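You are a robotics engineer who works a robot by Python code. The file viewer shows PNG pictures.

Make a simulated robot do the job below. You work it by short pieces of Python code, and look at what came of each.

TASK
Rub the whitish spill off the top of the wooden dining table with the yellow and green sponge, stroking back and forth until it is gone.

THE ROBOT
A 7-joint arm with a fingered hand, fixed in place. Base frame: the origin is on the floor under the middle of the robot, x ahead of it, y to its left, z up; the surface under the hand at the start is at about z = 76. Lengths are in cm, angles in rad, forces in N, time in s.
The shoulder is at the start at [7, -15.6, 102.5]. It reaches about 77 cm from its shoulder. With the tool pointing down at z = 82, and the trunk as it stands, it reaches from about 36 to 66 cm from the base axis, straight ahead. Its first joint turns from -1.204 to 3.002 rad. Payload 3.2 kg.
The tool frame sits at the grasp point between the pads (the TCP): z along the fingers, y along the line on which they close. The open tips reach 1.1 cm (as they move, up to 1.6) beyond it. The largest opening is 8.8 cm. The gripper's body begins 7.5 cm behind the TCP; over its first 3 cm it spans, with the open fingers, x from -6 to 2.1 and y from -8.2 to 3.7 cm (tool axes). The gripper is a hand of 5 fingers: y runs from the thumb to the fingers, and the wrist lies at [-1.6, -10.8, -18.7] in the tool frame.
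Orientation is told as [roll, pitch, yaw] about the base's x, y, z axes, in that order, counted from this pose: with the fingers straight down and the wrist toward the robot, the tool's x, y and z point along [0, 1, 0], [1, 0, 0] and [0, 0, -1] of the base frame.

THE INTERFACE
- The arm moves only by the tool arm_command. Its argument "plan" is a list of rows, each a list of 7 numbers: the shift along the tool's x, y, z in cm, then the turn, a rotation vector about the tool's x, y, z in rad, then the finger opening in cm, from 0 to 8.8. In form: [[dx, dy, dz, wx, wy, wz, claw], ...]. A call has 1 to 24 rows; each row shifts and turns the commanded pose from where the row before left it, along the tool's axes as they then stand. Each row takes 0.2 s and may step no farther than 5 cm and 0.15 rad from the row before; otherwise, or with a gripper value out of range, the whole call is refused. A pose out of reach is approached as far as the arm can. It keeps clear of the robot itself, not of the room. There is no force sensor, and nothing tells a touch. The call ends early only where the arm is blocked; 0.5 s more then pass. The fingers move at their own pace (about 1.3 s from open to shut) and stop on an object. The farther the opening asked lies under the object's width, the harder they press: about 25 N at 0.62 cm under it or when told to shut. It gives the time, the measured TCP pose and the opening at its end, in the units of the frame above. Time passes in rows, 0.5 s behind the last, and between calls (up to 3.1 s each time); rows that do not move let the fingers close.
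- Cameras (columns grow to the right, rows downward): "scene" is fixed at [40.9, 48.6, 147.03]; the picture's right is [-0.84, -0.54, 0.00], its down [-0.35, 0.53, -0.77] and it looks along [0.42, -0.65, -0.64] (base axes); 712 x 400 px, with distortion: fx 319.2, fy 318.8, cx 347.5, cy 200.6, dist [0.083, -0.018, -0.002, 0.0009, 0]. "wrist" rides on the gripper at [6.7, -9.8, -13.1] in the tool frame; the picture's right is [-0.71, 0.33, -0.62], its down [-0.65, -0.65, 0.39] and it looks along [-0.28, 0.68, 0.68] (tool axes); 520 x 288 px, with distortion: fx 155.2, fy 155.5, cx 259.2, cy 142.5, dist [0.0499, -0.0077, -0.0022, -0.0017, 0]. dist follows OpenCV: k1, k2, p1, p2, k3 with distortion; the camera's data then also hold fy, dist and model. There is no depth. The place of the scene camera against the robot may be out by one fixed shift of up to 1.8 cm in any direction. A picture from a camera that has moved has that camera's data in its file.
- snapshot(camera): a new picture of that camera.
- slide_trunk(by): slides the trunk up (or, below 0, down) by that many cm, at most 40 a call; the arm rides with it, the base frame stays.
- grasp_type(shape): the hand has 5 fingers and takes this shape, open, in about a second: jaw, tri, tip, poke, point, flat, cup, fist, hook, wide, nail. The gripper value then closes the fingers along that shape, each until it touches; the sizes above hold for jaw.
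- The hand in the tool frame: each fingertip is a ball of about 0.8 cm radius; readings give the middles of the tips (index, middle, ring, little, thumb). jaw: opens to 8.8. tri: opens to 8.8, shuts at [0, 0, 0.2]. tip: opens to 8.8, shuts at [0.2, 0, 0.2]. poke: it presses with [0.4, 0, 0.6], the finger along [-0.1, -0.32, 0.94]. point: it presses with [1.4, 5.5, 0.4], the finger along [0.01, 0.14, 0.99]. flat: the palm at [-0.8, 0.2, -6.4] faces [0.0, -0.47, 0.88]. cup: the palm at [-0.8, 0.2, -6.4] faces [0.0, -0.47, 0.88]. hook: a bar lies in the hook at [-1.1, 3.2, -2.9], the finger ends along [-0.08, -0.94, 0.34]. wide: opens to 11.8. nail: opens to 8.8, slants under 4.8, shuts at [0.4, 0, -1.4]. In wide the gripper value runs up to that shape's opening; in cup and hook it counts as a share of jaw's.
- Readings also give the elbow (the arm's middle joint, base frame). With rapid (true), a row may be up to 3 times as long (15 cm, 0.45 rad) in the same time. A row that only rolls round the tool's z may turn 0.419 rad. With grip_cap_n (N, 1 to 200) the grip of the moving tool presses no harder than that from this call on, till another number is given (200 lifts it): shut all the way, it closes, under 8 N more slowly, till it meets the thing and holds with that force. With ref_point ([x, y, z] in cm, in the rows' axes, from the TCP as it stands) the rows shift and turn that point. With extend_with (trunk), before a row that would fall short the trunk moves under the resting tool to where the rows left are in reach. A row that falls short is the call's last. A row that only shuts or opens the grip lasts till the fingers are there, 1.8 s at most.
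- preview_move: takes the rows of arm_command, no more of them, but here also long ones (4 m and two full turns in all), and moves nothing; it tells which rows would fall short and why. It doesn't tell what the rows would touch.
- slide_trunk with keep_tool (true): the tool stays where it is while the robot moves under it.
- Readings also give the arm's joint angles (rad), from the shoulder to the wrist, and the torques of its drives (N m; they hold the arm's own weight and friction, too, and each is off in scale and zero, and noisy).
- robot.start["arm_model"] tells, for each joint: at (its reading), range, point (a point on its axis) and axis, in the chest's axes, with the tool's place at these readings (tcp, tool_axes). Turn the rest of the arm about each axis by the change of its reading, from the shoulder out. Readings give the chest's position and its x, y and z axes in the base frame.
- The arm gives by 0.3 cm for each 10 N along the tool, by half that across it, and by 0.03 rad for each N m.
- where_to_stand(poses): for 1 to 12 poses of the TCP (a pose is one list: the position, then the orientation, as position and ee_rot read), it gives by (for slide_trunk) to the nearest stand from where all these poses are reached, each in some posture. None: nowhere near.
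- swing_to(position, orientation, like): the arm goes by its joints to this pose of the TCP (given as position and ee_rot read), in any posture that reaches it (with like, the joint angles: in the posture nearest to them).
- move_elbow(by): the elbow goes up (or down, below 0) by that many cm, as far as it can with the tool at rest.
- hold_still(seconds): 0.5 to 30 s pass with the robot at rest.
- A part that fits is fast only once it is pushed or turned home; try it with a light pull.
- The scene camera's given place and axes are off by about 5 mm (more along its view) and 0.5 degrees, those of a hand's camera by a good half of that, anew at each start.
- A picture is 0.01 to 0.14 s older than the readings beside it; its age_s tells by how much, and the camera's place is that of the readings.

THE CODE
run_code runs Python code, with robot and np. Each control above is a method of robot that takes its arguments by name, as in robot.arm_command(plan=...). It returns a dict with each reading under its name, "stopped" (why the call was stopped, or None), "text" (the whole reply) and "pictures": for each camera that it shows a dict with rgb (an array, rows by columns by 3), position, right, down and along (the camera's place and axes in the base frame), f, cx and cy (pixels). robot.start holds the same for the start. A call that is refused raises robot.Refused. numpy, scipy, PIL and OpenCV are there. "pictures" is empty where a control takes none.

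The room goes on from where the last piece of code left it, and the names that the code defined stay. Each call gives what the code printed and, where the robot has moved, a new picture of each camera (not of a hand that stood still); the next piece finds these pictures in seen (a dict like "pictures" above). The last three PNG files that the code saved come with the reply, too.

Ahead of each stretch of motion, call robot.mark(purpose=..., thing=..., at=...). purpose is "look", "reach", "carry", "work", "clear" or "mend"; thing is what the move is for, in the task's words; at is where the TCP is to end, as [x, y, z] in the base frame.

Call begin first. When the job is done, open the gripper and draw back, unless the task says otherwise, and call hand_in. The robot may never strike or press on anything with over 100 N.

Request:
begin()

```text
The code runs in /workdir/runs/start0.
clock: 0.0
position: [42.2, -34.44, 102.88]
ee_rot: [-0.001, 0.001, 0.001]
finger_gap: 8.79
shape: jaw
fingertips: [[0.9, 4.98, -0.09], [-1.0, 5.25, 0.24], [-2.79, 5.09, -0.13], [-4.64, 4.68, -2.01], [-0.01, -5.23, 0.17]]
joint angles: [2.817, -0.328, -1.018, 1.89, -2.056, 1.124, 1.854]
joint torques: [8.54, -3.46, -3.56, -4.91, 0.84, -0.27, 0.03]
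elbow: [16.19, -9.56, 124.83]
trunk travel left (down, up): [-65.0, 19.0]
chest position: [0.11, -0.18, 102.46]
chest axes: [[1.0, -0.0004, -0.0003], [0.0004, 1.0, 0.0012], [0.0003, -0.0012, 1.0]]
at 0 s; pictures: scene, wrist
```

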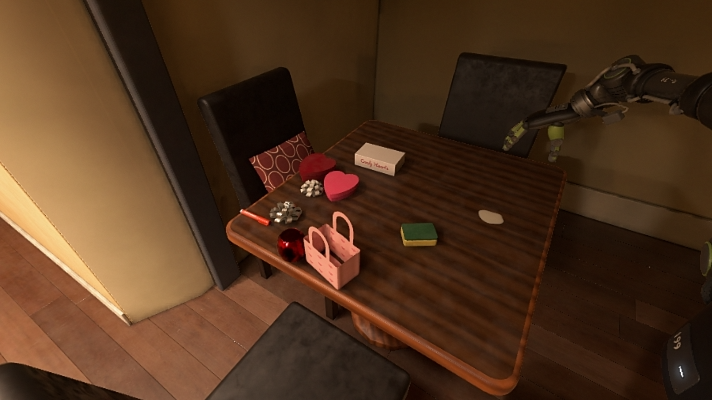

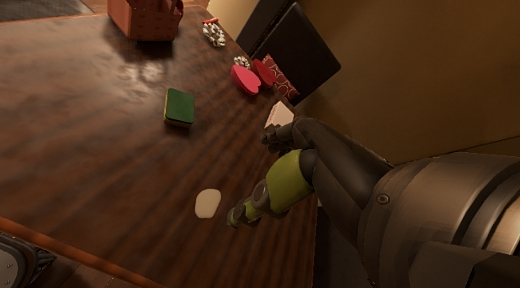

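```python
import cv2, json
from PIL import Image
S=robot.start
print({k:(v if k not in('pictures',) else None) for k,v in S.items()})
for c,p in S['pictures'].items():
    print(c,{k:v for k,v in p.items() if k!='rgb'})
def crop(p,box,s,name):
    im=Image.fromarray(p['rgb']).crop(box); im=im.resize((im.width*s,im.height*s),Image.BICUBIC); im.save(name)
crop(S['pictures']['scene'],(380,170,540,270),7,'a.png')
crop(S['pictures']['wrist'],(130,60,290,240),6,'b.png')
crop(S['pictures']['scene'],(200,30,712,400),3,'c.png')
```

```text
{'stopped': None, 'text': 'clock: 0.0\nposition: [42.2, -34.44, 102.88]\nee_rot: [-0.001, 0.001, 0.001]\nfinger_gap: 8.79\nshape: jaw\nfingertips: [[0.9, 4.98, -0.09], [-1.0, 5.25, 0.24], [-2.79, 5.09, -0.13], [-4.64, 4.68, -2.01], [-0.01, -5.23, 0.17]]\njoint angles: [2.817, -0.328, -1.018, 1.89, -2.056, 1.124, 1.854]\njoint torques: [8.54, -3.46, -3.56, -4.91, 0.84, -0.27, 0.03]\nelbow: [16.19, -9.56, 124.83]\ntrunk travel left (down, up): [-65.0, 19.0]\nchest position: [0.11, -0.18, 102.46]\nchest axes: [[1.0, -0.0004, -0.0003], [0.0004, 1.0, 0.0012], [0.0003, -0.0012, 1.0]]', 'clock': 0.0, 'position': [42.2, -34.44, 102.88], 'ee_rot': [-0.001, 0.001, 0.001], 'finger_gap': 8.79, 'shape': 'jaw', 'fingertips': [[0.9, 4.98, -0.09], [-1.0, 5.25, 0.24], [-2.79, 5.09, -0.13], [-4.64, 4.68, -2.01], [-0.01, -5.23, 0.17]], 'joint angles': [2.817, -0.328, -1.018, 1.89, -2.056, 1.124, 1.854], 'joint torques': [8.54, -3.46, -3.56, -4.91, 0.84, -0.27, 0.03], 'elbow': [16.19, -9.56, 124.83], 'trunk travel left (down, up)': [-65.0, 19.0], 'chest position': [0.11, -0.18, 102.46], 'chest axes': [[1.0, -0.0004, -0.0003], [0.0004, 1.0, 0.0012], [0.0003, -0.0012, 1.0]], 'pictures': None, 'arm_model': {'at': [2.81714, -0.3276, -1.01805, 1.89037, -2.056, 1.12329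, 1.85267], 'range': [[-1.15192, 2.96706], [-0.40143, 2.56563], [-2.56563, 2.56563], [0.03491, 2.51327], [-2.86234, 2.86234], [-2.00713, 2.00713], [-3.00197, 3.00197]], 'point': [[6.96, -8.89, 0.04], [6.96, -15.45, 0.05], [9.21, -13.04, 6.73], [16.1, -9.69, 22.6], [21.88, -17.93, 23.21], [31.35, -35.75, 19.24], [34.67, -35.75, 14.85]], 'axis': [[0.0, -1.0, 0.0012], [0.948, -0.0004, -0.3184], [0.3015, 0.3229, 0.8971], [0.753, 0.4965, -0.4318], [0.4606, -0.8664, -0.1931], [0.7669, 0.2789, 0.578], [0.6022, -0.0014, -0.7984]], 'slides': [False, False, False, False, False, False, False], 'tcp': [42.14, -34.16, 0.56], 'tool_axes': [[0.0003, 1.0, -0.0016], [1.0, -0.0003, 0.0004], [0.0004, -0.0016, -1.0]]}}
scene {'position': array([ 40.9 ,  48.6 , 147.03]), 'right': array([-0.8385, -0.5449,  0.    ]), 'down': array([-0.3461,  0.5327, -0.7723]), 'along': array([ 0.4208, -0.6476, -0.6353]), 'f': 319.2, 'cx': 347.5, 'cy': 200.6, 'fy': 318.8, 'dist': array([ 0.083 , -0.018 , -0.002 ,  0.0009,  0.    ]), 'model': 'radial', 'age_s': 0.034}
wrist {'position': array([ 32.53, -27.79, 115.92]), 'right': array([ 0.3321, -0.7074,  0.624 ]), 'down': array([-0.6539, -0.6494, -0.3881]), 'along': array([ 0.6797, -0.2792, -0.6783]), 'f': 155.2, 'cx': 259.2, 'cy': 142.5, 'fy': 155.5, 'dist': array([ 0.0499, -0.0077, -0.0022, -0.0017,  0.    ]), 'model': 'radial', 'age_s': 0.035}
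at 0 s; pictures: a.png, b.png, c.png
```

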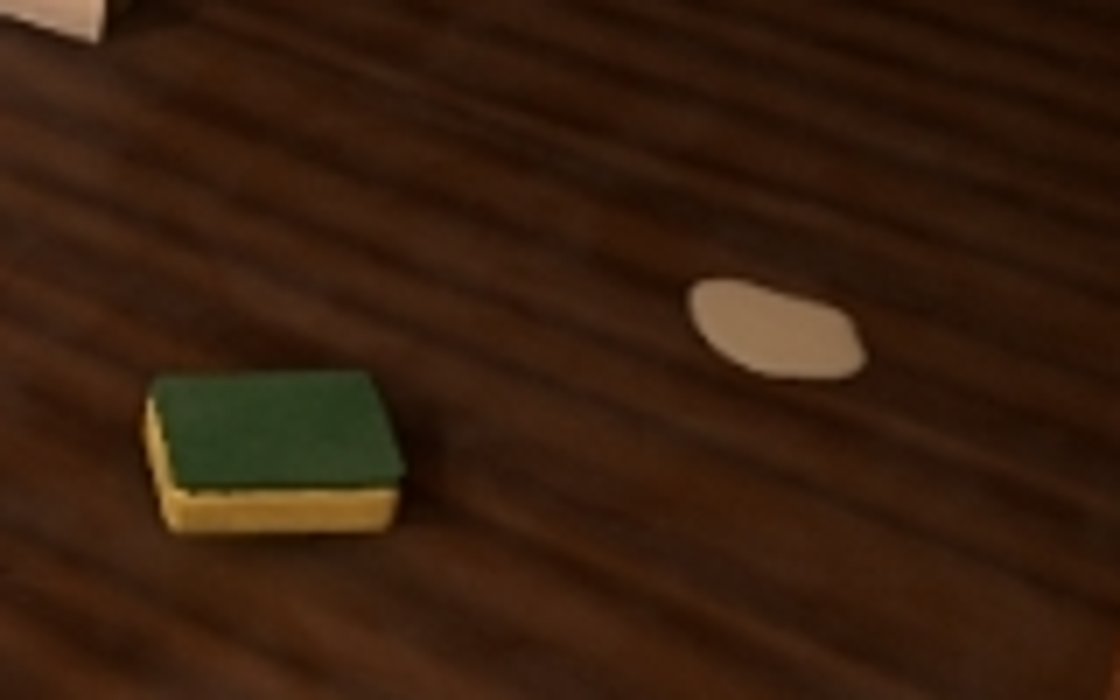

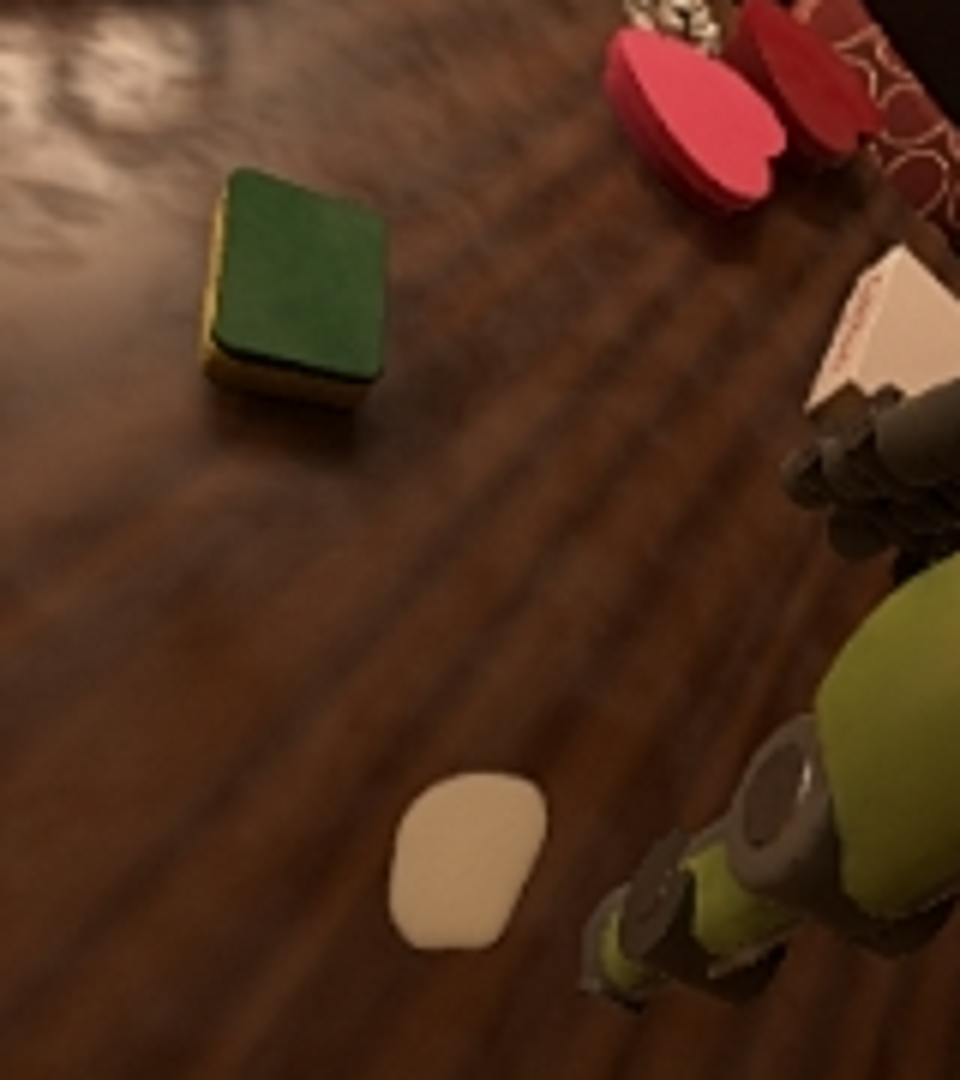

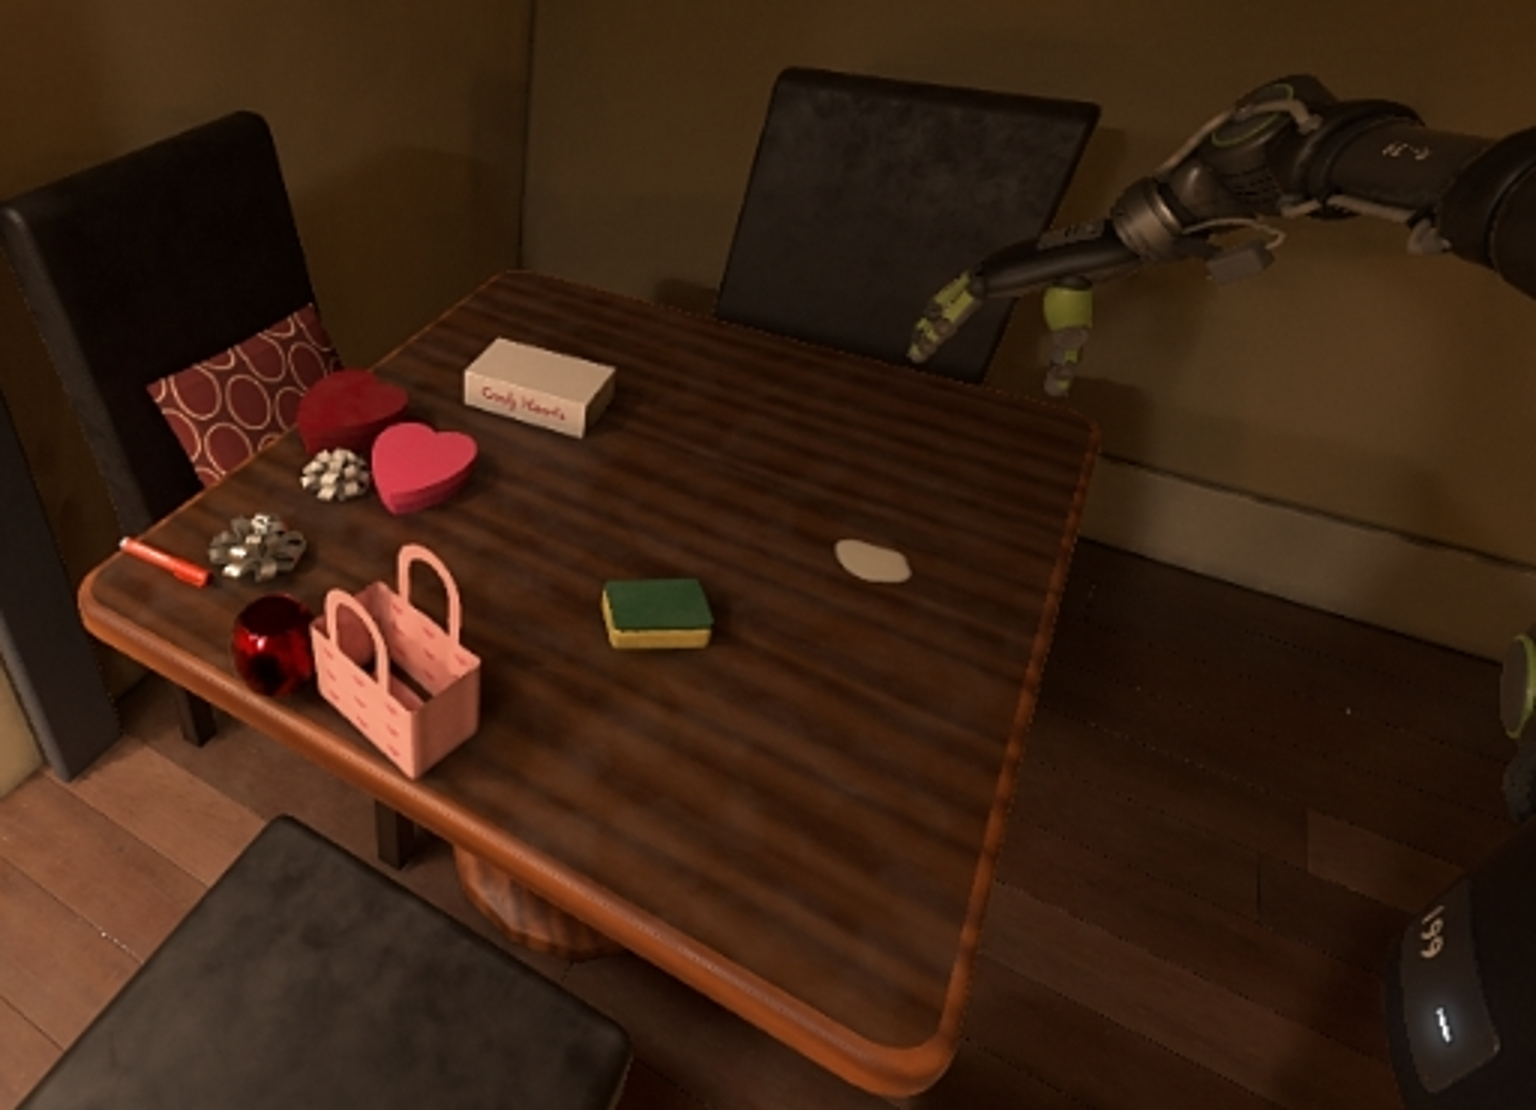

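```python
from scipy.spatial.transform import Rotation as Rot
def ray(p,u,v):
    K=np.array([[p['f'],0,p['cx']],[0,p['fy'],p['cy']],[0,0,1]])
    x,y=cv2.undistortPoints(np.array([[[u,v]]],float),K,np.array(p['dist']))[0,0]
    d=x*np.array(p['right'])+y*np.array(p['down'])+np.array(p['along'])
    return np.array(p['position']),d/np.linalg.norm(d)
def onz(p,u,v,z):
    o,d=ray(p,u,v); return o+d*(z-o[2])/d[2]
def tri(*rs):
    A=np.zeros((3,3));b=np.zeros(3)
    for o,d in rs:
        M=np.eye(3)-np.outer(d,d);A+=M;b+=M@o
    x=np.linalg.solve(A,b)
    return x,[round(float(np.linalg.norm((np.eye(3)-np.outer(d,d))@(x-o))),2) for o,d in rs]
def proj(p,X):
    K=np.array([[p['f'],0,p['cx']],[0,p['fy'],p['cy']],[0,0,1]])
    R=np.array([p['right'],p['down'],p['along']])
    Y=(np.atleast_2d(X)-p['position'])@R.T
    return cv2.projectPoints(Y.astype(float),np.zeros(3),np.zeros(3),K,np.array(p['dist']))[0][:,0]
np.set_printoptions(precision=2,suppress=True)
sc=S['pictures']['scene'];wr=S['pictures']['wrist']
fa=lambda x,y:(380+(x+.5)/7-.5,170+(y+.5)/7-.5)
fb=lambda x,y:(130+(x+.5)/6-.5,60+(y+.5)/6-.5)
sp_s=[(150,377),(367,370),(408,477),(178,490)]
sp_w=[(388,213),(383,381),(208,342),(232,163)]
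for a,b in zip(sp_s,sp_w):
    print(tri(ray(sc,*fa(*a)),ray(wr,*fb(*b))), onz(sc,*fa(*a),79),onz(wr,*fb(*b),79))
print('bottom',[onz(sc,*fa(*a),76) for a in [(168,533),(392,531)]],[onz(wr,*fb(*a),76) for a in [(206,378),(355,408)]])
def blob(p,seed,thr):
    g=p['rgb'].astype(float).mean(2)
    m=(g>thr).astype(np.uint8); n,l=cv2.connectedComponents(m); m=(l==l[seed[1],seed[0]]).astype(np.uint8)
    return m
for p,seed,thr in((sc,(490,217),85),(wr,(208,203),75)):
    m=blob(p,seed,thr); vs,us=np.nonzero(m); print(len(us),us.mean(),vs.mean())
    P=np.array([onz(p,u,v,76) for u,v in zip(us,vs)]); print(P.mean(0),P.min(0),P.max(0))
    if p is sc: r1=ray(p,us.mean(),vs.mean())
    else: r2=ray(p,us.mean(),vs.mean())
print(tri(r1,r2))
print('tips',proj(sc,[[42.2+4.98,-34.44+.9,102.88+.09],[42.2-5.23,-34.44,102.88-.17]]))
for uv in [(512,385),(566,175),(372,121),(228,228)]: print(onz(sc,*uv,76))
```

```text
(array([ 65.28, -18.83,  80.2 ]), [0.41, 0.41]) [ 66.12 -20.42  79.  ] [ 65.85 -18.47  79.  ]
(array([ 57.63, -24.03,  80.52]), [0.38, 0.38]) [ 58.37 -26.02  79.  ] [ 58.24 -23.77  79.  ]
(array([ 53.89, -18.92,  80.58]), [0.34, 0.34]) [ 54.53 -20.77  79.  ] [ 54.45 -18.46  79.  ]
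(array([ 61.61, -13.75,  79.95]), [0.29, 0.29]) [ 62.18 -14.86  79.  ] [ 62.01 -13.35  79.  ]
bottom [array([ 62.4 , -15.13,  76.  ]), array([ 54.56, -20.43,  76.  ])] [array([ 54.84, -18.77,  76.  ]), array([ 58.2, -23.5,  76. ])]
234 490.13675213675214 216.83333333333334
[ 44.58 -42.03  76.  ] [ 40.97 -44.79  76.  ] [ 48.32 -38.98  76.  ]
600 206.98833333333334 202.66
[ 44.91 -39.12  76.  ] [ 41.41 -41.93  76.  ] [ 48.9  -36.04  76.  ]
(array([ 44.22, -38.4 ,  78.72]), [0.21, 0.21])
tips [[501.02 154.26]
 [546.47 164.98]]
[28.4   7.25 76.  ]
[ 27.7  -80.72  76.  ]
[111.75 -82.82  76.  ]
[112.01   8.06  76.  ]
at 0 s; pictures: none, as the robot has not moved
```

```python
def cropg(p,box,s,name,pts=(),gam=0.7):
    a=(255*(p['rgb']/255.)**gam).astype(np.uint8)
    im=Image.fromarray(a).crop(box); im=im.resize((im.width*s,im.height*s),Image.BICUBIC); a=np.array(im)
    for u,v in pts:
        cv2.circle(a,(int((u-box[0]+.5)*s),int((v-box[1]+.5)*s)),4,(0,255,255),-1)
    Image.fromarray(a).save(name)
R0=np.array([[0,1,0],[1,0,0],[0,0,-1.]]).T
def Rof(e): return Rot.from_euler('xyz',e).as_matrix()@R0
def tips(r): return np.array(r['position'])+np.array(r['fingertips'])@Rof(r['ee_rot']).T
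cropg(sc,(490,100,590,180),10,'a.png',proj(sc,tips(S)))
cropg(wr,(200,100,340,250),7,'b.png',proj(wr,tips(S)))
yaw=np.radians(-54.5)
print(robot.where_to_stand(poses=[[60.1,-18.5,78,0,0,yaw],[60.1,-18.5,88,0,0,yaw],[45,-39,78,0,0,yaw],[40,-43,78,0,0,yaw],[50,-35,78,0,0,yaw]])['text'])
def rows(p0,R_0,wps):
    out=[];p=np.array(p0,float);R=R_0
    for q,Q,g in wps:
        q=np.array(q,float)
        out.append([*(R.T@(q-p)),*Rot.from_matrix(R.T@Q).as_rotvec(),g]);p=q;R=Q
    return [[float(x) for x in r] for r in out]
G=Rof([0,0,yaw])
print(robot.preview_move(plan=rows(S['position'],Rof(S['ee_rot']),[([60.1,-18.5,88],G,8.8),([60.1,-18.5,78],G,8.8),([60.1,-18.5,83],G,8.8),([45,-39,83],G,8.8),([45,-39,78],G,8.8),([40,-43,78],G,8.8),([50,-35,78],G,8.8)]))['text'])
```

```text
by: 0.0
would fall short: row 1, 2, 3, 4, 7 (row 1: the arm would meet the robot's body; short by 21.9 cm and 0.733 rad; another posture of the arm reaches the last pose; with extend_with the robot looks for a place from which the rows are in reach)
fingertips at the last pose, as now bent (base frame): [[53.6, -38.4, 78.2], [52.2, -39.7, 77.8], [50.7, -40.6, 78.2], [49.0, -41.3, 80.1], [47.0, -30.6, 77.9]]
at 0 s; pictures: scene, wrist, a.png, b.png
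```

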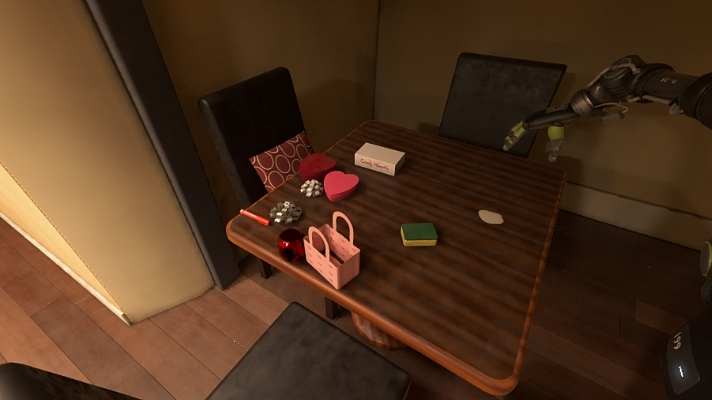

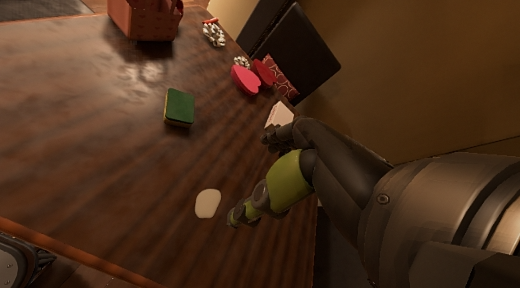

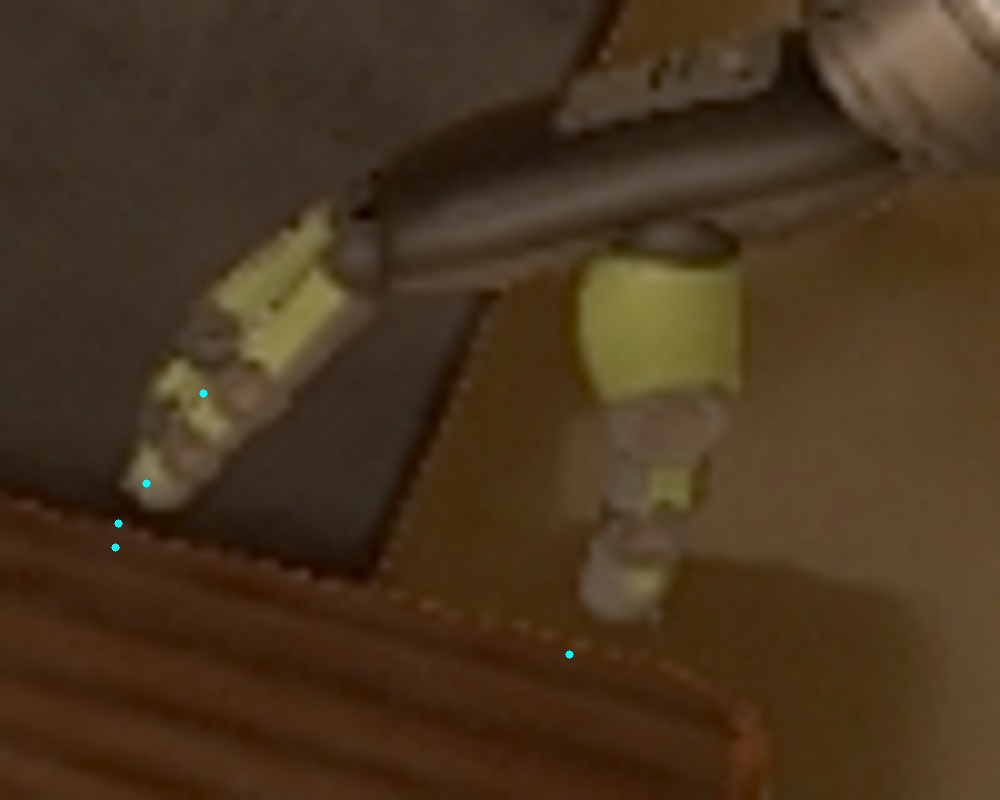

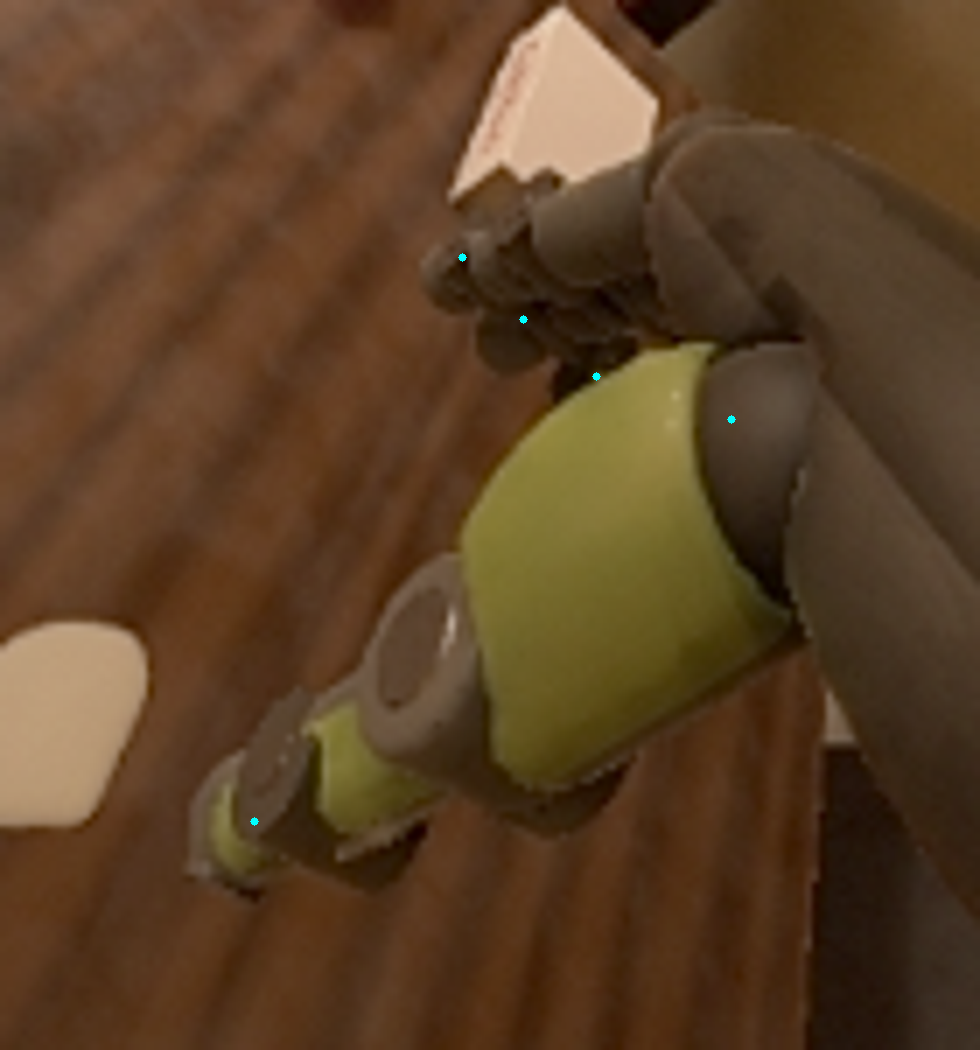

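```python
def path(p0,R_0,wps,ds=4.0,da=0.12):
    # straight pieces cut in rows
    out=[];p=np.array(p0,float);R=R_0
    for w in wps:
        q,Q,g=w[:3]; q=np.array(q,float)
        rv=Rot.from_matrix(R.T@Q).as_rotvec()
        n=w[3] if len(w)>3 else max(1,int(np.ceil(max(np.linalg.norm(q-p)/ds,np.linalg.norm(rv)/da))))
        for i in range(1,n+1): out.append((p+(q-p)*i/n,R@Rot.from_rotvec(rv*i/n).as_matrix(),g))
        p=q;R=Q
    return rows(p0,R_0,out)
for yd in (-54.5,-45,-35,-20,0,35):
    G=Rof([0,0,np.radians(yd)])
    pl=path(S['position'],Rof(S['ee_rot']),[([60.1,-18.5,88],G,8.8),([60.1,-18.5,78],G,8.8),([60.1,-18.5,81],G,8.8),([45,-39,81],G,8.8),([45,-39,78],G,8.8)])
    r=robot.preview_move(plan=pl)
    print(yd,len(pl),r['text'].split('\n')[0])
print({k:v for k,v in r.items() if k!='pictures'})
```

```text
-54.5 20 would fall short: row 2, 3, 4, 6, 7, 8 (row 2: the arm would meet the robot's body; short by 0.7 cm and 0.017 rad; another posture of the arm reaches the last pose; with extend_with the robot looks for a place from which the rows are in reach)
-45 20 would fall short: row 3, 4, 6, 7, 8 (row 3: the arm would meet the robot's body; short by 3.2 cm and 0.087 rad; another posture of the arm reaches the last pose; with extend_with the robot looks for a place from which the rows are in reach)
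-35 20 would fall short: row 4, 6, 7, 8 (row 4: the arm would meet the robot's body; short by 3.6 cm and 0.07 rad; another posture of the arm reaches the last pose; with extend_with the robot looks for a place from which the rows are in reach)
-20 20 would fall short: row 6 (row 6: the arm would meet the robot's body; short by 2.3 cm and 0.035 rad; another posture of the arm reaches the last pose; with extend_with the robot looks for a place from which the rows are in reach)
0 20 every row is in reach
35 20 every row is in reach
{'stopped': None, 'text': 'every row is in reach\nfingertips at the last pose, as now bent (base frame): [[48.6, -35.3, 78.2], [49.8, -36.7, 77.8], [50.8, -38.2, 78.2], [51.5, -39.9, 80.1], [40.7, -41.8, 77.8]]', 'every row is in reach': '', 'fingertips at the last pose, as now bent (base frame)': [[48.6, -35.3, 78.2], [49.8, -36.7, 77.8], [50.8, -38.2, 78.2], [51.5, -39.9, 80.1], [40.7, -41.8, 77.8]]}
at 0 s; pictures: scene, wrist
```

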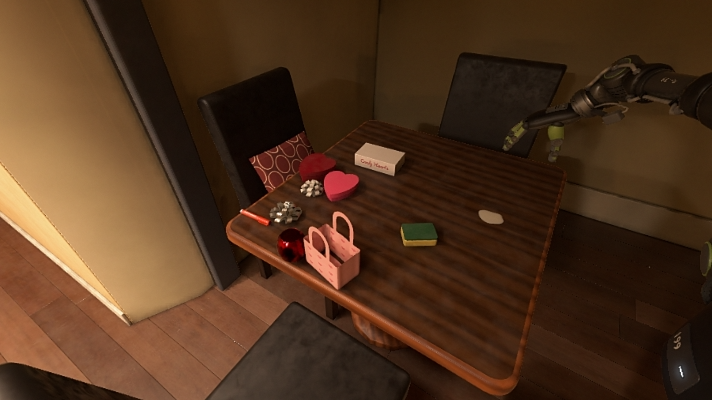

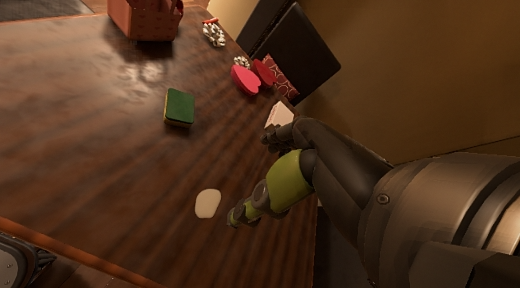

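```python
from scipy.optimize import least_squares
AM=S['arm_model']; at=np.array(AM['at']); rng=np.array(AM['range'])
CP=np.array(S['chest position']); CA=np.array(S['chest axes']).T
def fk(q,dz=0):
    R=np.eye(3);t=np.zeros(3);pts=[]
    for i in range(7):
        p=np.array(AM['point'][i]);a=np.array(AM['axis'][i]);a=a/np.linalg.norm(a)
        pts.append(R@p+t)
        Ri=Rot.from_rotvec(a*(q[i]-at[i])).as_matrix()
        t=t+R@(p-Ri@p);R=R@Ri
    tcp=R@np.array(AM['tcp'])+t
    return CA@tcp+CP+[0,0,dz],CA@R@np.array(AM['tool_axes']).T,np.array(pts)@CA.T+CP+[0,0,dz]
def ik(p,Q,q0,dz=0,w=1e-3):
    def f(q):
        x,R,_=fk(q,dz)
        return np.r_[x-p,20*Rot.from_matrix(Q.T@R).as_rotvec(),w*(q-q0)]
    s=least_squares(f,np.clip(q0,rng[:,0]+1e-3,rng[:,1]-1e-3),bounds=(rng[:,0],rng[:,1]))
    return s.x,np.linalg.norm(s.fun[:6])
print(fk(at))
rs=np.random.RandomState(0)
for yd in (-54.5,35):
    G=Rof([0,0,np.radians(yd)]);sol=[]
    for k in range(60):
        q,e=ik(np.array([60.1,-18.5,78]),G,rs.uniform(rng[:,0],rng[:,1]))
        if e<.05: sol.append(np.r_[q,fk(q)[2][3]])
    sol=np.array(sol); sol=sol[np.argsort(sol[:,0])]
    print(yd);print(sol)
```

```text
(array([ 42.24, -34.36, 102.97]), array([[ 0.,  1.,  0.],
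       [ 1., -0., -0.],
       [-0.,  0., -1.]]), array([[  7.07,  -9.07, 102.49],
       [  7.06, -15.63, 102.49],
       [  9.32, -13.23, 109.17],
       [ 16.21,  -9.9 , 125.04],
       [ 21.99, -18.15, 125.64],
       [ 31.45, -35.97, 121.65],
       [ 34.77, -35.96, 117.26]]))
-54.5
[[  0.82   0.35   2.57   1.39   0.03   1.79  -1.9   26.08 -22.74  87.89]
 [  0.95   0.49   2.32   1.39  -2.86  -1.76   1.4   26.73 -25.55  90.66]
 [  0.99   0.52   2.26   1.39   0.34   1.75  -1.7   26.91 -26.13  91.47]
 [  1.17   0.62   1.97   1.39   0.57   1.68  -1.57  27.55 -27.86  94.98]
 [  1.32   0.65   1.75   1.39   0.73   1.62  -1.49  27.95 -28.49  97.61]
 [  1.48   0.66   1.52   1.39  -2.26  -1.54   1.73  28.32 -28.65 100.41]
 [  1.49   0.66   1.5    1.39   0.89   1.54  -1.41  28.35 -28.63 100.6 ]
 [  1.57   0.65   1.39   1.39  -2.18  -1.49   1.77  28.51 -28.49 102.02]
 [  1.61   0.64   1.33   1.39   1.     1.47  -1.36  28.59 -28.36 102.7 ]
 [  1.62   0.64   1.32   1.39   1.     1.47  -1.36  28.59 -28.35 102.78]
 [  1.64   0.64   1.29   1.39   1.02   1.46  -1.35  28.63 -28.27 103.15]
 [  1.75   0.6    1.12   1.39   1.13   1.38  -1.31  28.83 -27.63 105.24]
 [  1.91   0.52   0.87   1.39  -1.83  -1.26   1.88  29.04 -26.03 108.34]
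 [  1.95   0.48   0.8    1.39   1.37   1.22  -1.25  29.09 -25.36 109.23]
 [  1.97   0.46   0.76   1.39   1.39   1.2   -1.25  29.11 -25.02 109.65]
 [  2.04   0.4    0.65   1.39  -1.65  -1.12   1.91  29.13 -23.7  111.04]
 [  2.04   0.39   0.63   1.39   1.51   1.12  -1.24  29.14 -23.51 111.2 ]
 [  2.08   0.34   0.55   1.39   1.58   1.06  -1.23  29.13 -22.42 112.09]
 [  2.08   0.34   0.55   1.39  -1.56  -1.06   1.91  29.13 -22.43 112.1 ]
 [  2.08   0.33   0.55   1.39  -1.56  -1.06   1.91  29.13 -22.37 112.14]
 [  2.11   0.29   0.49   1.39   1.65   1.02  -1.24  29.11 -21.42 112.77]
 [  2.18  -0.4   -0.27   1.39  -0.26  -0.56   1.39  27.59  -6.63 113.57]
 [  2.18  -0.4   -0.27   1.39  -0.26  -0.56   1.39  27.59  -6.63 113.57]
 [  2.21  -0.28  -0.14   1.39  -0.55  -0.6    1.56  27.98  -9.06 114.52]
 [  2.21  -0.03   0.12   1.39   2.11   0.75  -1.35  28.65 -14.51 115.06]]
35
[[ -1.15   2.33  -2.41   1.35   2.34   0.55   2.61  24.77 -32.38 108.08]
 [ -1.15   2.33  -2.41   1.35  -0.8   -0.55  -0.53  24.76 -32.38 108.08]
 [ -1.15   2.33  -2.41   1.35  -0.8   -0.55  -0.53  24.76 -32.38 108.08]
 [ -1.15   2.33  -2.41   1.35  -0.8   -0.55  -0.53  24.77 -32.37 108.09]
 [ -1.08   2.4   -2.56   1.35  -0.59  -0.5   -0.64  25.22 -31.27 109.63]
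 [ -1.07   2.4   -2.57   1.35  -0.59  -0.5   -0.64  25.22 -31.26 109.64]
 [  0.82  -0.19  -2.57   1.35   0.     1.65   2.13  26.71 -12.37  87.36]
 [  0.84   0.76   2.52   1.35   1.2    1.19   2.78  22.81 -31.63  91.46]
 [  0.84   0.76   2.52   1.35   1.2    1.19   2.78  22.81 -31.63  91.47]
 [  0.99  -0.38  -2.25   1.35  -0.31   1.62   1.92  28.03  -8.55  90.85]
 [  1.11   0.92   2.06   1.35   1.47   0.99   2.83  22.88 -33.93  96.14]
 [  1.19   0.94   1.94   1.35  -1.61  -0.95  -0.3   22.95 -34.22  97.23]
 [  1.23   0.95   1.88   1.35  -1.59  -0.93  -0.3   22.99 -34.31  97.69]
 [  1.27   0.96   1.82   1.35  -1.55  -0.91  -0.3   23.04 -34.41  98.3 ]
 [  1.32   0.96   1.75   1.35  -1.52  -0.89  -0.31  23.1  -34.48  98.91]
 [  1.46   0.97   1.55   1.35  -1.42  -0.82  -0.31  23.31 -34.55 100.62]
 [  1.59   0.96   1.37   1.35   1.82   0.76   2.81  23.54 -34.45 102.15]
 [  1.71   0.94   1.19   1.35  -1.21  -0.7   -0.36  23.79 -34.18 103.7 ]
 [  1.71   0.94   1.19   1.35  -1.21  -0.7   -0.36  23.79 -34.18 103.7 ]
 [  1.75   0.93   1.12   1.35   1.98   0.68   2.77  23.91 -34.03 104.3 ]
 [  1.85   0.89   0.96   1.35   2.1    0.63   2.72  24.2  -33.55 105.75]
 [  1.86  -0.4   -0.95   1.35   1.88  -1.14  -1.69  30.31  -8.04 107.7 ]
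 [  1.86  -0.4   -0.95   1.35   1.88  -1.14  -1.69  30.31  -8.04 107.7 ]
 [  1.88   0.88   0.92   1.35  -1.01  -0.61  -0.43  24.29 -33.38 106.16]
 [  1.9    0.87   0.88   1.35  -0.97  -0.6   -0.45  24.38 -33.21 106.55]
 [  1.91   0.87   0.88   1.35  -0.96  -0.6   -0.45  24.39 -33.18 106.61]
 [  1.91   0.87   0.87   1.35  -0.96  -0.6   -0.45  24.4  -33.17 106.63]
 [  1.95   0.84   0.8    1.35  -0.89  -0.57  -0.49  24.57 -32.81 107.34]
 [  1.95   0.84   0.79   1.35  -0.88  -0.57  -0.49  24.59 -32.78 107.41]
 [  2.01   0.8    0.7    1.35  -0.76  -0.54  -0.55  24.85 -32.19 108.38]
 [  2.04   0.77   0.64   1.35  -0.69  -0.52  -0.59  25.02 -31.78 108.98]
 [  2.1   -0.14  -0.5    1.35   1.47  -0.85  -1.72  29.71 -13.55 112.88]
 [  2.12  -0.09  -0.44   1.35  -1.74   0.81   1.42  29.56 -14.51 113.36]
 [  2.14   0.64   0.4    1.35   2.86   0.46   2.31  25.85 -29.54 111.38]
 [  2.16  -0.02  -0.35   1.35  -1.86   0.74   1.45  29.25 -16.2  114.01]
 [  2.19   0.51   0.23   1.35   0.12  -0.45  -1.09  26.6  -27.18 113.  ]
 [  2.19   0.51   0.23   1.35   0.13  -0.45  -1.1   26.61 -27.12 113.03]
 [  2.2    0.13  -0.19   1.35  -2.11   0.62   1.53  28.59 -19.45 114.64]
 [  2.2    0.45   0.16   1.35  -2.86   0.46   1.94  26.91 -26.11 113.52]
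 [  2.2    0.45   0.16   1.35   0.28  -0.46  -1.2   26.91 -26.11 113.52]]
at 0 s; pictures: none, as the robot has not moved
```

```python
G=Rof([0,0,np.radians(-54.5)])
pre=np.array([60.1,-18.5,87])
for q0 in ([2.2,0.3,0.45,1.4,-1.5,-1.0,1.9],[2.3,0.0,0.1,1.4,-1.0,-.7,1.8],[2.3,0.0,0.1,1.4,-2.0+0,.7,1.8]):
    q,e=ik(pre,G,np.array(q0),w=.02);print(q,e)
    for s in np.linspace(0,1,7):
        x,R,P=fk(at+(q-at)*s); print('  ',x,Rot.from_matrix(R@R0.T).as_euler('xyz'),P[3])
Y=lambda d:Rof([0,0,np.radians(d)])
for name,w in {'late':[([54,-25,93],Y(-5),8.8),(pre,G,8.8)],'late2':[([58,-22,90],Y(0),8.8),(pre,G,8.8)],'fwd':[([56,-32,92],Y(-20),8.8),(pre,G,8.8)],'low':[([50,-30,89],Y(-10),8.8),(pre,G,8.8)]}.items():
    pl=path(S['position'],Rof(S['ee_rot']),w+[([60.1,-18.5,78],G,8.8)])
    print(name,len(pl),robot.preview_move(plan=pl)['text'].split('\n')[0])
```

```text
[ 2.3   0.32  0.53  1.4  -1.38 -1.14  1.74] 9.22442965829883e-06
   [ 42.24 -34.36 102.97] [-0. -0. -0.] [ 16.21  -9.9  125.04]
   [ 51.31 -33.63  98.12] [-0.1  -0.09 -0.01] [ 18.79 -12.12 124.29]
   [ 58.52 -30.82  94.01] [-0.12 -0.2  -0.08] [ 21.09 -14.23 123.14]
   [ 63.12 -27.23  90.93] [-0.08 -0.29 -0.24] [ 23.05 -16.26 121.71]
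   [ 64.81 -23.88  88.76] [-0.01 -0.29 -0.46] [ 24.63 -18.23 120.1 ]
   [ 63.67 -21.04  87.35] [ 0.04 -0.19 -0.72] [ 25.82 -20.19 118.38]
   [ 60.1 -18.5  87. ] [ 0.   -0.   -0.95] [ 26.62 -22.18 116.63]
[ 2.41  0.02  0.18  1.4  -0.94 -0.89  1.62] 1.1218285664040986e-05
   [ 42.24 -34.36 102.97] [-0. -0. -0.] [ 16.21  -9.9  125.04]
   [ 51.5  -34.02 101.31] [-0.1  -0.17 -0.03] [ 18.21 -11.   124.39]
   [ 58.82 -32.29  99.71] [-0.13 -0.32 -0.12] [ 20.06 -12.01 123.54]
   [ 63.48 -29.95  97.61] [-0.07 -0.4  -0.29] [ 21.75 -12.97 122.55]
   [ 65.21 -27.22  94.54] [ 0.01 -0.38 -0.53] [ 23.26 -13.88 121.46]
   [ 64.01 -23.61  90.64] [ 0.05 -0.24 -0.76] [ 24.58 -14.77 120.31]
   [ 60.1 -18.5  87. ] [ 0.   -0.   -0.95] [ 25.73 -15.65 119.12]
[ 2.39  0.1   0.26  1.4  -1.06 -0.95  1.66] 6.755874129553667e-05
   [ 42.24 -34.36 102.97] [-0. -0. -0.] [ 16.21  -9.9  125.04]
   [ 51.43 -33.97 100.57] [-0.1  -0.15 -0.02] [ 18.32 -11.29 124.39]
   [ 58.73 -32.04  98.38] [-0.12 -0.29 -0.11] [ 20.25 -12.59 123.51]
   [ 63.39 -29.47  96.02] [-0.07 -0.37 -0.29] [ 21.99 -13.82 122.47]
   [ 65.12 -26.59  93.14] [ 0.01 -0.36 -0.52] [ 23.52 -15.01 121.3 ]
   [ 63.92 -23.11  89.82] [ 0.05 -0.22 -0.75] [ 24.84 -16.18 120.07]
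   [ 60.1 -18.5  87. ] [ 0.   -0.   -0.95] [ 25.94 -17.35 118.8 ]
late 16 would fall short: row 7, 9, 10, 11, 12, 13 (row 7: the arm would meet the robot's body; short by 1.2 cm and 0.105 rad; another posture of the arm reaches the last pose; with extend_with the robot looks for a place from which the rows are in reach)
late2 17 would fall short: row 8, 10, 11, 12, 13, 14 (row 8: the arm would meet the robot's body; short by 0.5 cm and 0.105 rad; another posture of the arm reaches the last pose; with extend_with the robot looks for a place from which the rows are in reach)
fwd 14 would fall short: row 6, 8, 9, 10, 11 (row 6: the arm would meet the robot's body; short by 0.9 cm and 0.035 rad; another posture of the arm reaches the last pose; with extend_with the robot looks for a place from which the rows are in reach)
low 15 would fall short: row 7, 9, 10, 11, 12 (row 7: the arm would meet the robot's body; short by 1.9 cm and 0.105 rad; another posture of the arm reaches the last pose; with extend_with the robot looks for a place from which the rows are in reach)
at 0 s; pictures: scene, wrist
```

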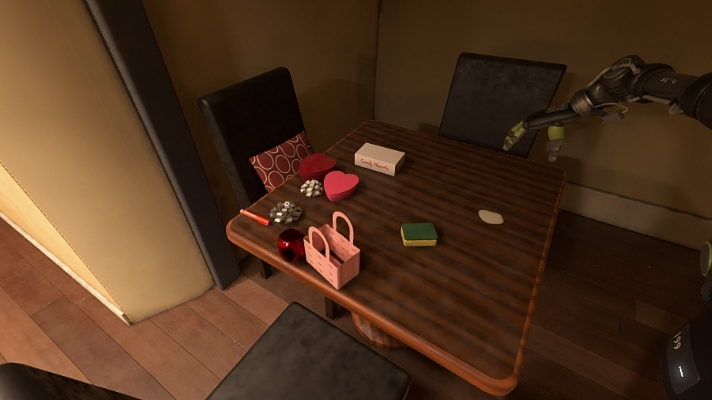

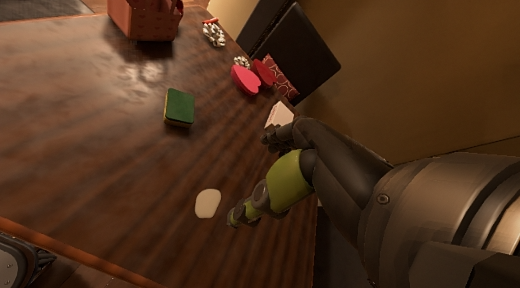

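```python
pre=np.array([60.2,-18.4,86.5])
q,e=ik(pre,G,np.array([2.15,0.45,0.7,1.4,-1.6,-1.2,1.85]),w=.02);print(q,e)
robot.mark(purpose='reach',thing='yellow and green sponge',at=[60.2,-18.4,78.0])
r=robot.swing_to(position=[float(x) for x in pre],orientation=[0,0,float(np.radians(-54.5))],like=[float(x) for x in q])
print(r['text'])
```

```text
[ 2.19  0.44  0.72  1.4  -1.57 -1.26  1.76] 3.928201414991782e-06
clock: 4.1
position: [60.37, -18.34, 86.52]
ee_rot: [-0.004, 0.0, -0.952]
finger_gap: 8.79
shape: jaw
fingertips: [[0.9, 4.98, -0.09], [-1.0, 5.25, 0.24], [-2.79, 5.09, -0.13], [-4.64, 4.68, -2.01], [-0.01, -5.23, 0.17]]
joint angles: [2.19, 0.436, 0.716, 1.398, -1.564, -1.262, 1.765]
joint torques: [15.64, -1.92, 5.61, -3.28, -0.81, -0.25, 0.03]
elbow: [27.16, -24.39, 114.42]
trunk travel left (down, up): [-65.0, 19.0]
chest position: [0.12, -0.1, 102.56]
chest axes: [[1.0, 0.0, -0.001], [0.0, 1.0, 0.001], [0.001, -0.001, 1.0]]
at 4 s; pictures: scene, wrist
```

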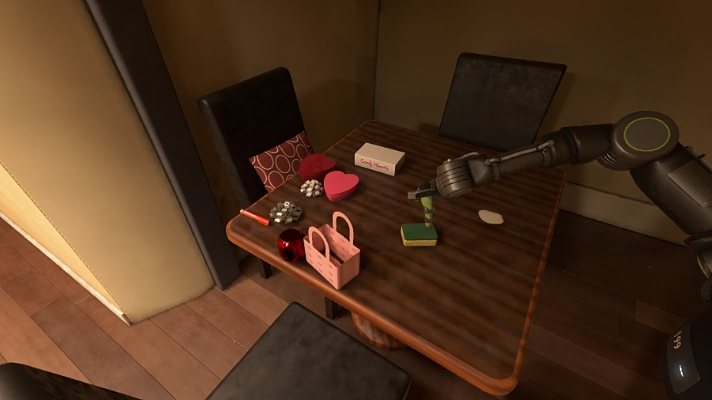

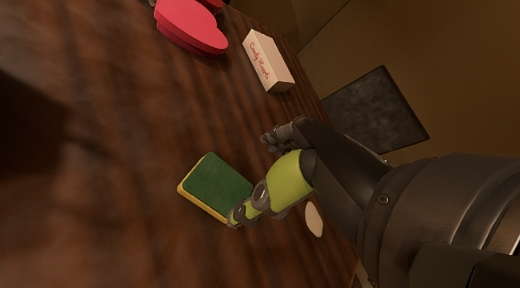

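```python
r1=r; w1=seen['wrist']; s1=seen['scene']
print({k:v for k,v in w1.items() if k!='rgb'})
cropg(w1,(165,140,275,240),10,'a.png')
cropg(wr,(150,80,210,140),16,'b.png')
cropg(s1,(390,180,460,255),13,'c.png',proj(s1,tips(r1)))
```

```text
{'position': array([60.05, -6.47, 99.63]), 'right': array([-0.38, -0.68,  0.63]), 'down': array([-0.91,  0.15, -0.39]), 'along': array([ 0.17, -0.72, -0.68]), 'f': 155.2, 'cx': 259.2, 'cy': 142.5, 'fy': 155.5, 'dist': array([ 0.05, -0.01, -0.  , -0.  ,  0.  ]), 'model': 'radial', 'age_s': 0.05}
at 4 s; pictures: a.png, b.png, c.png
```

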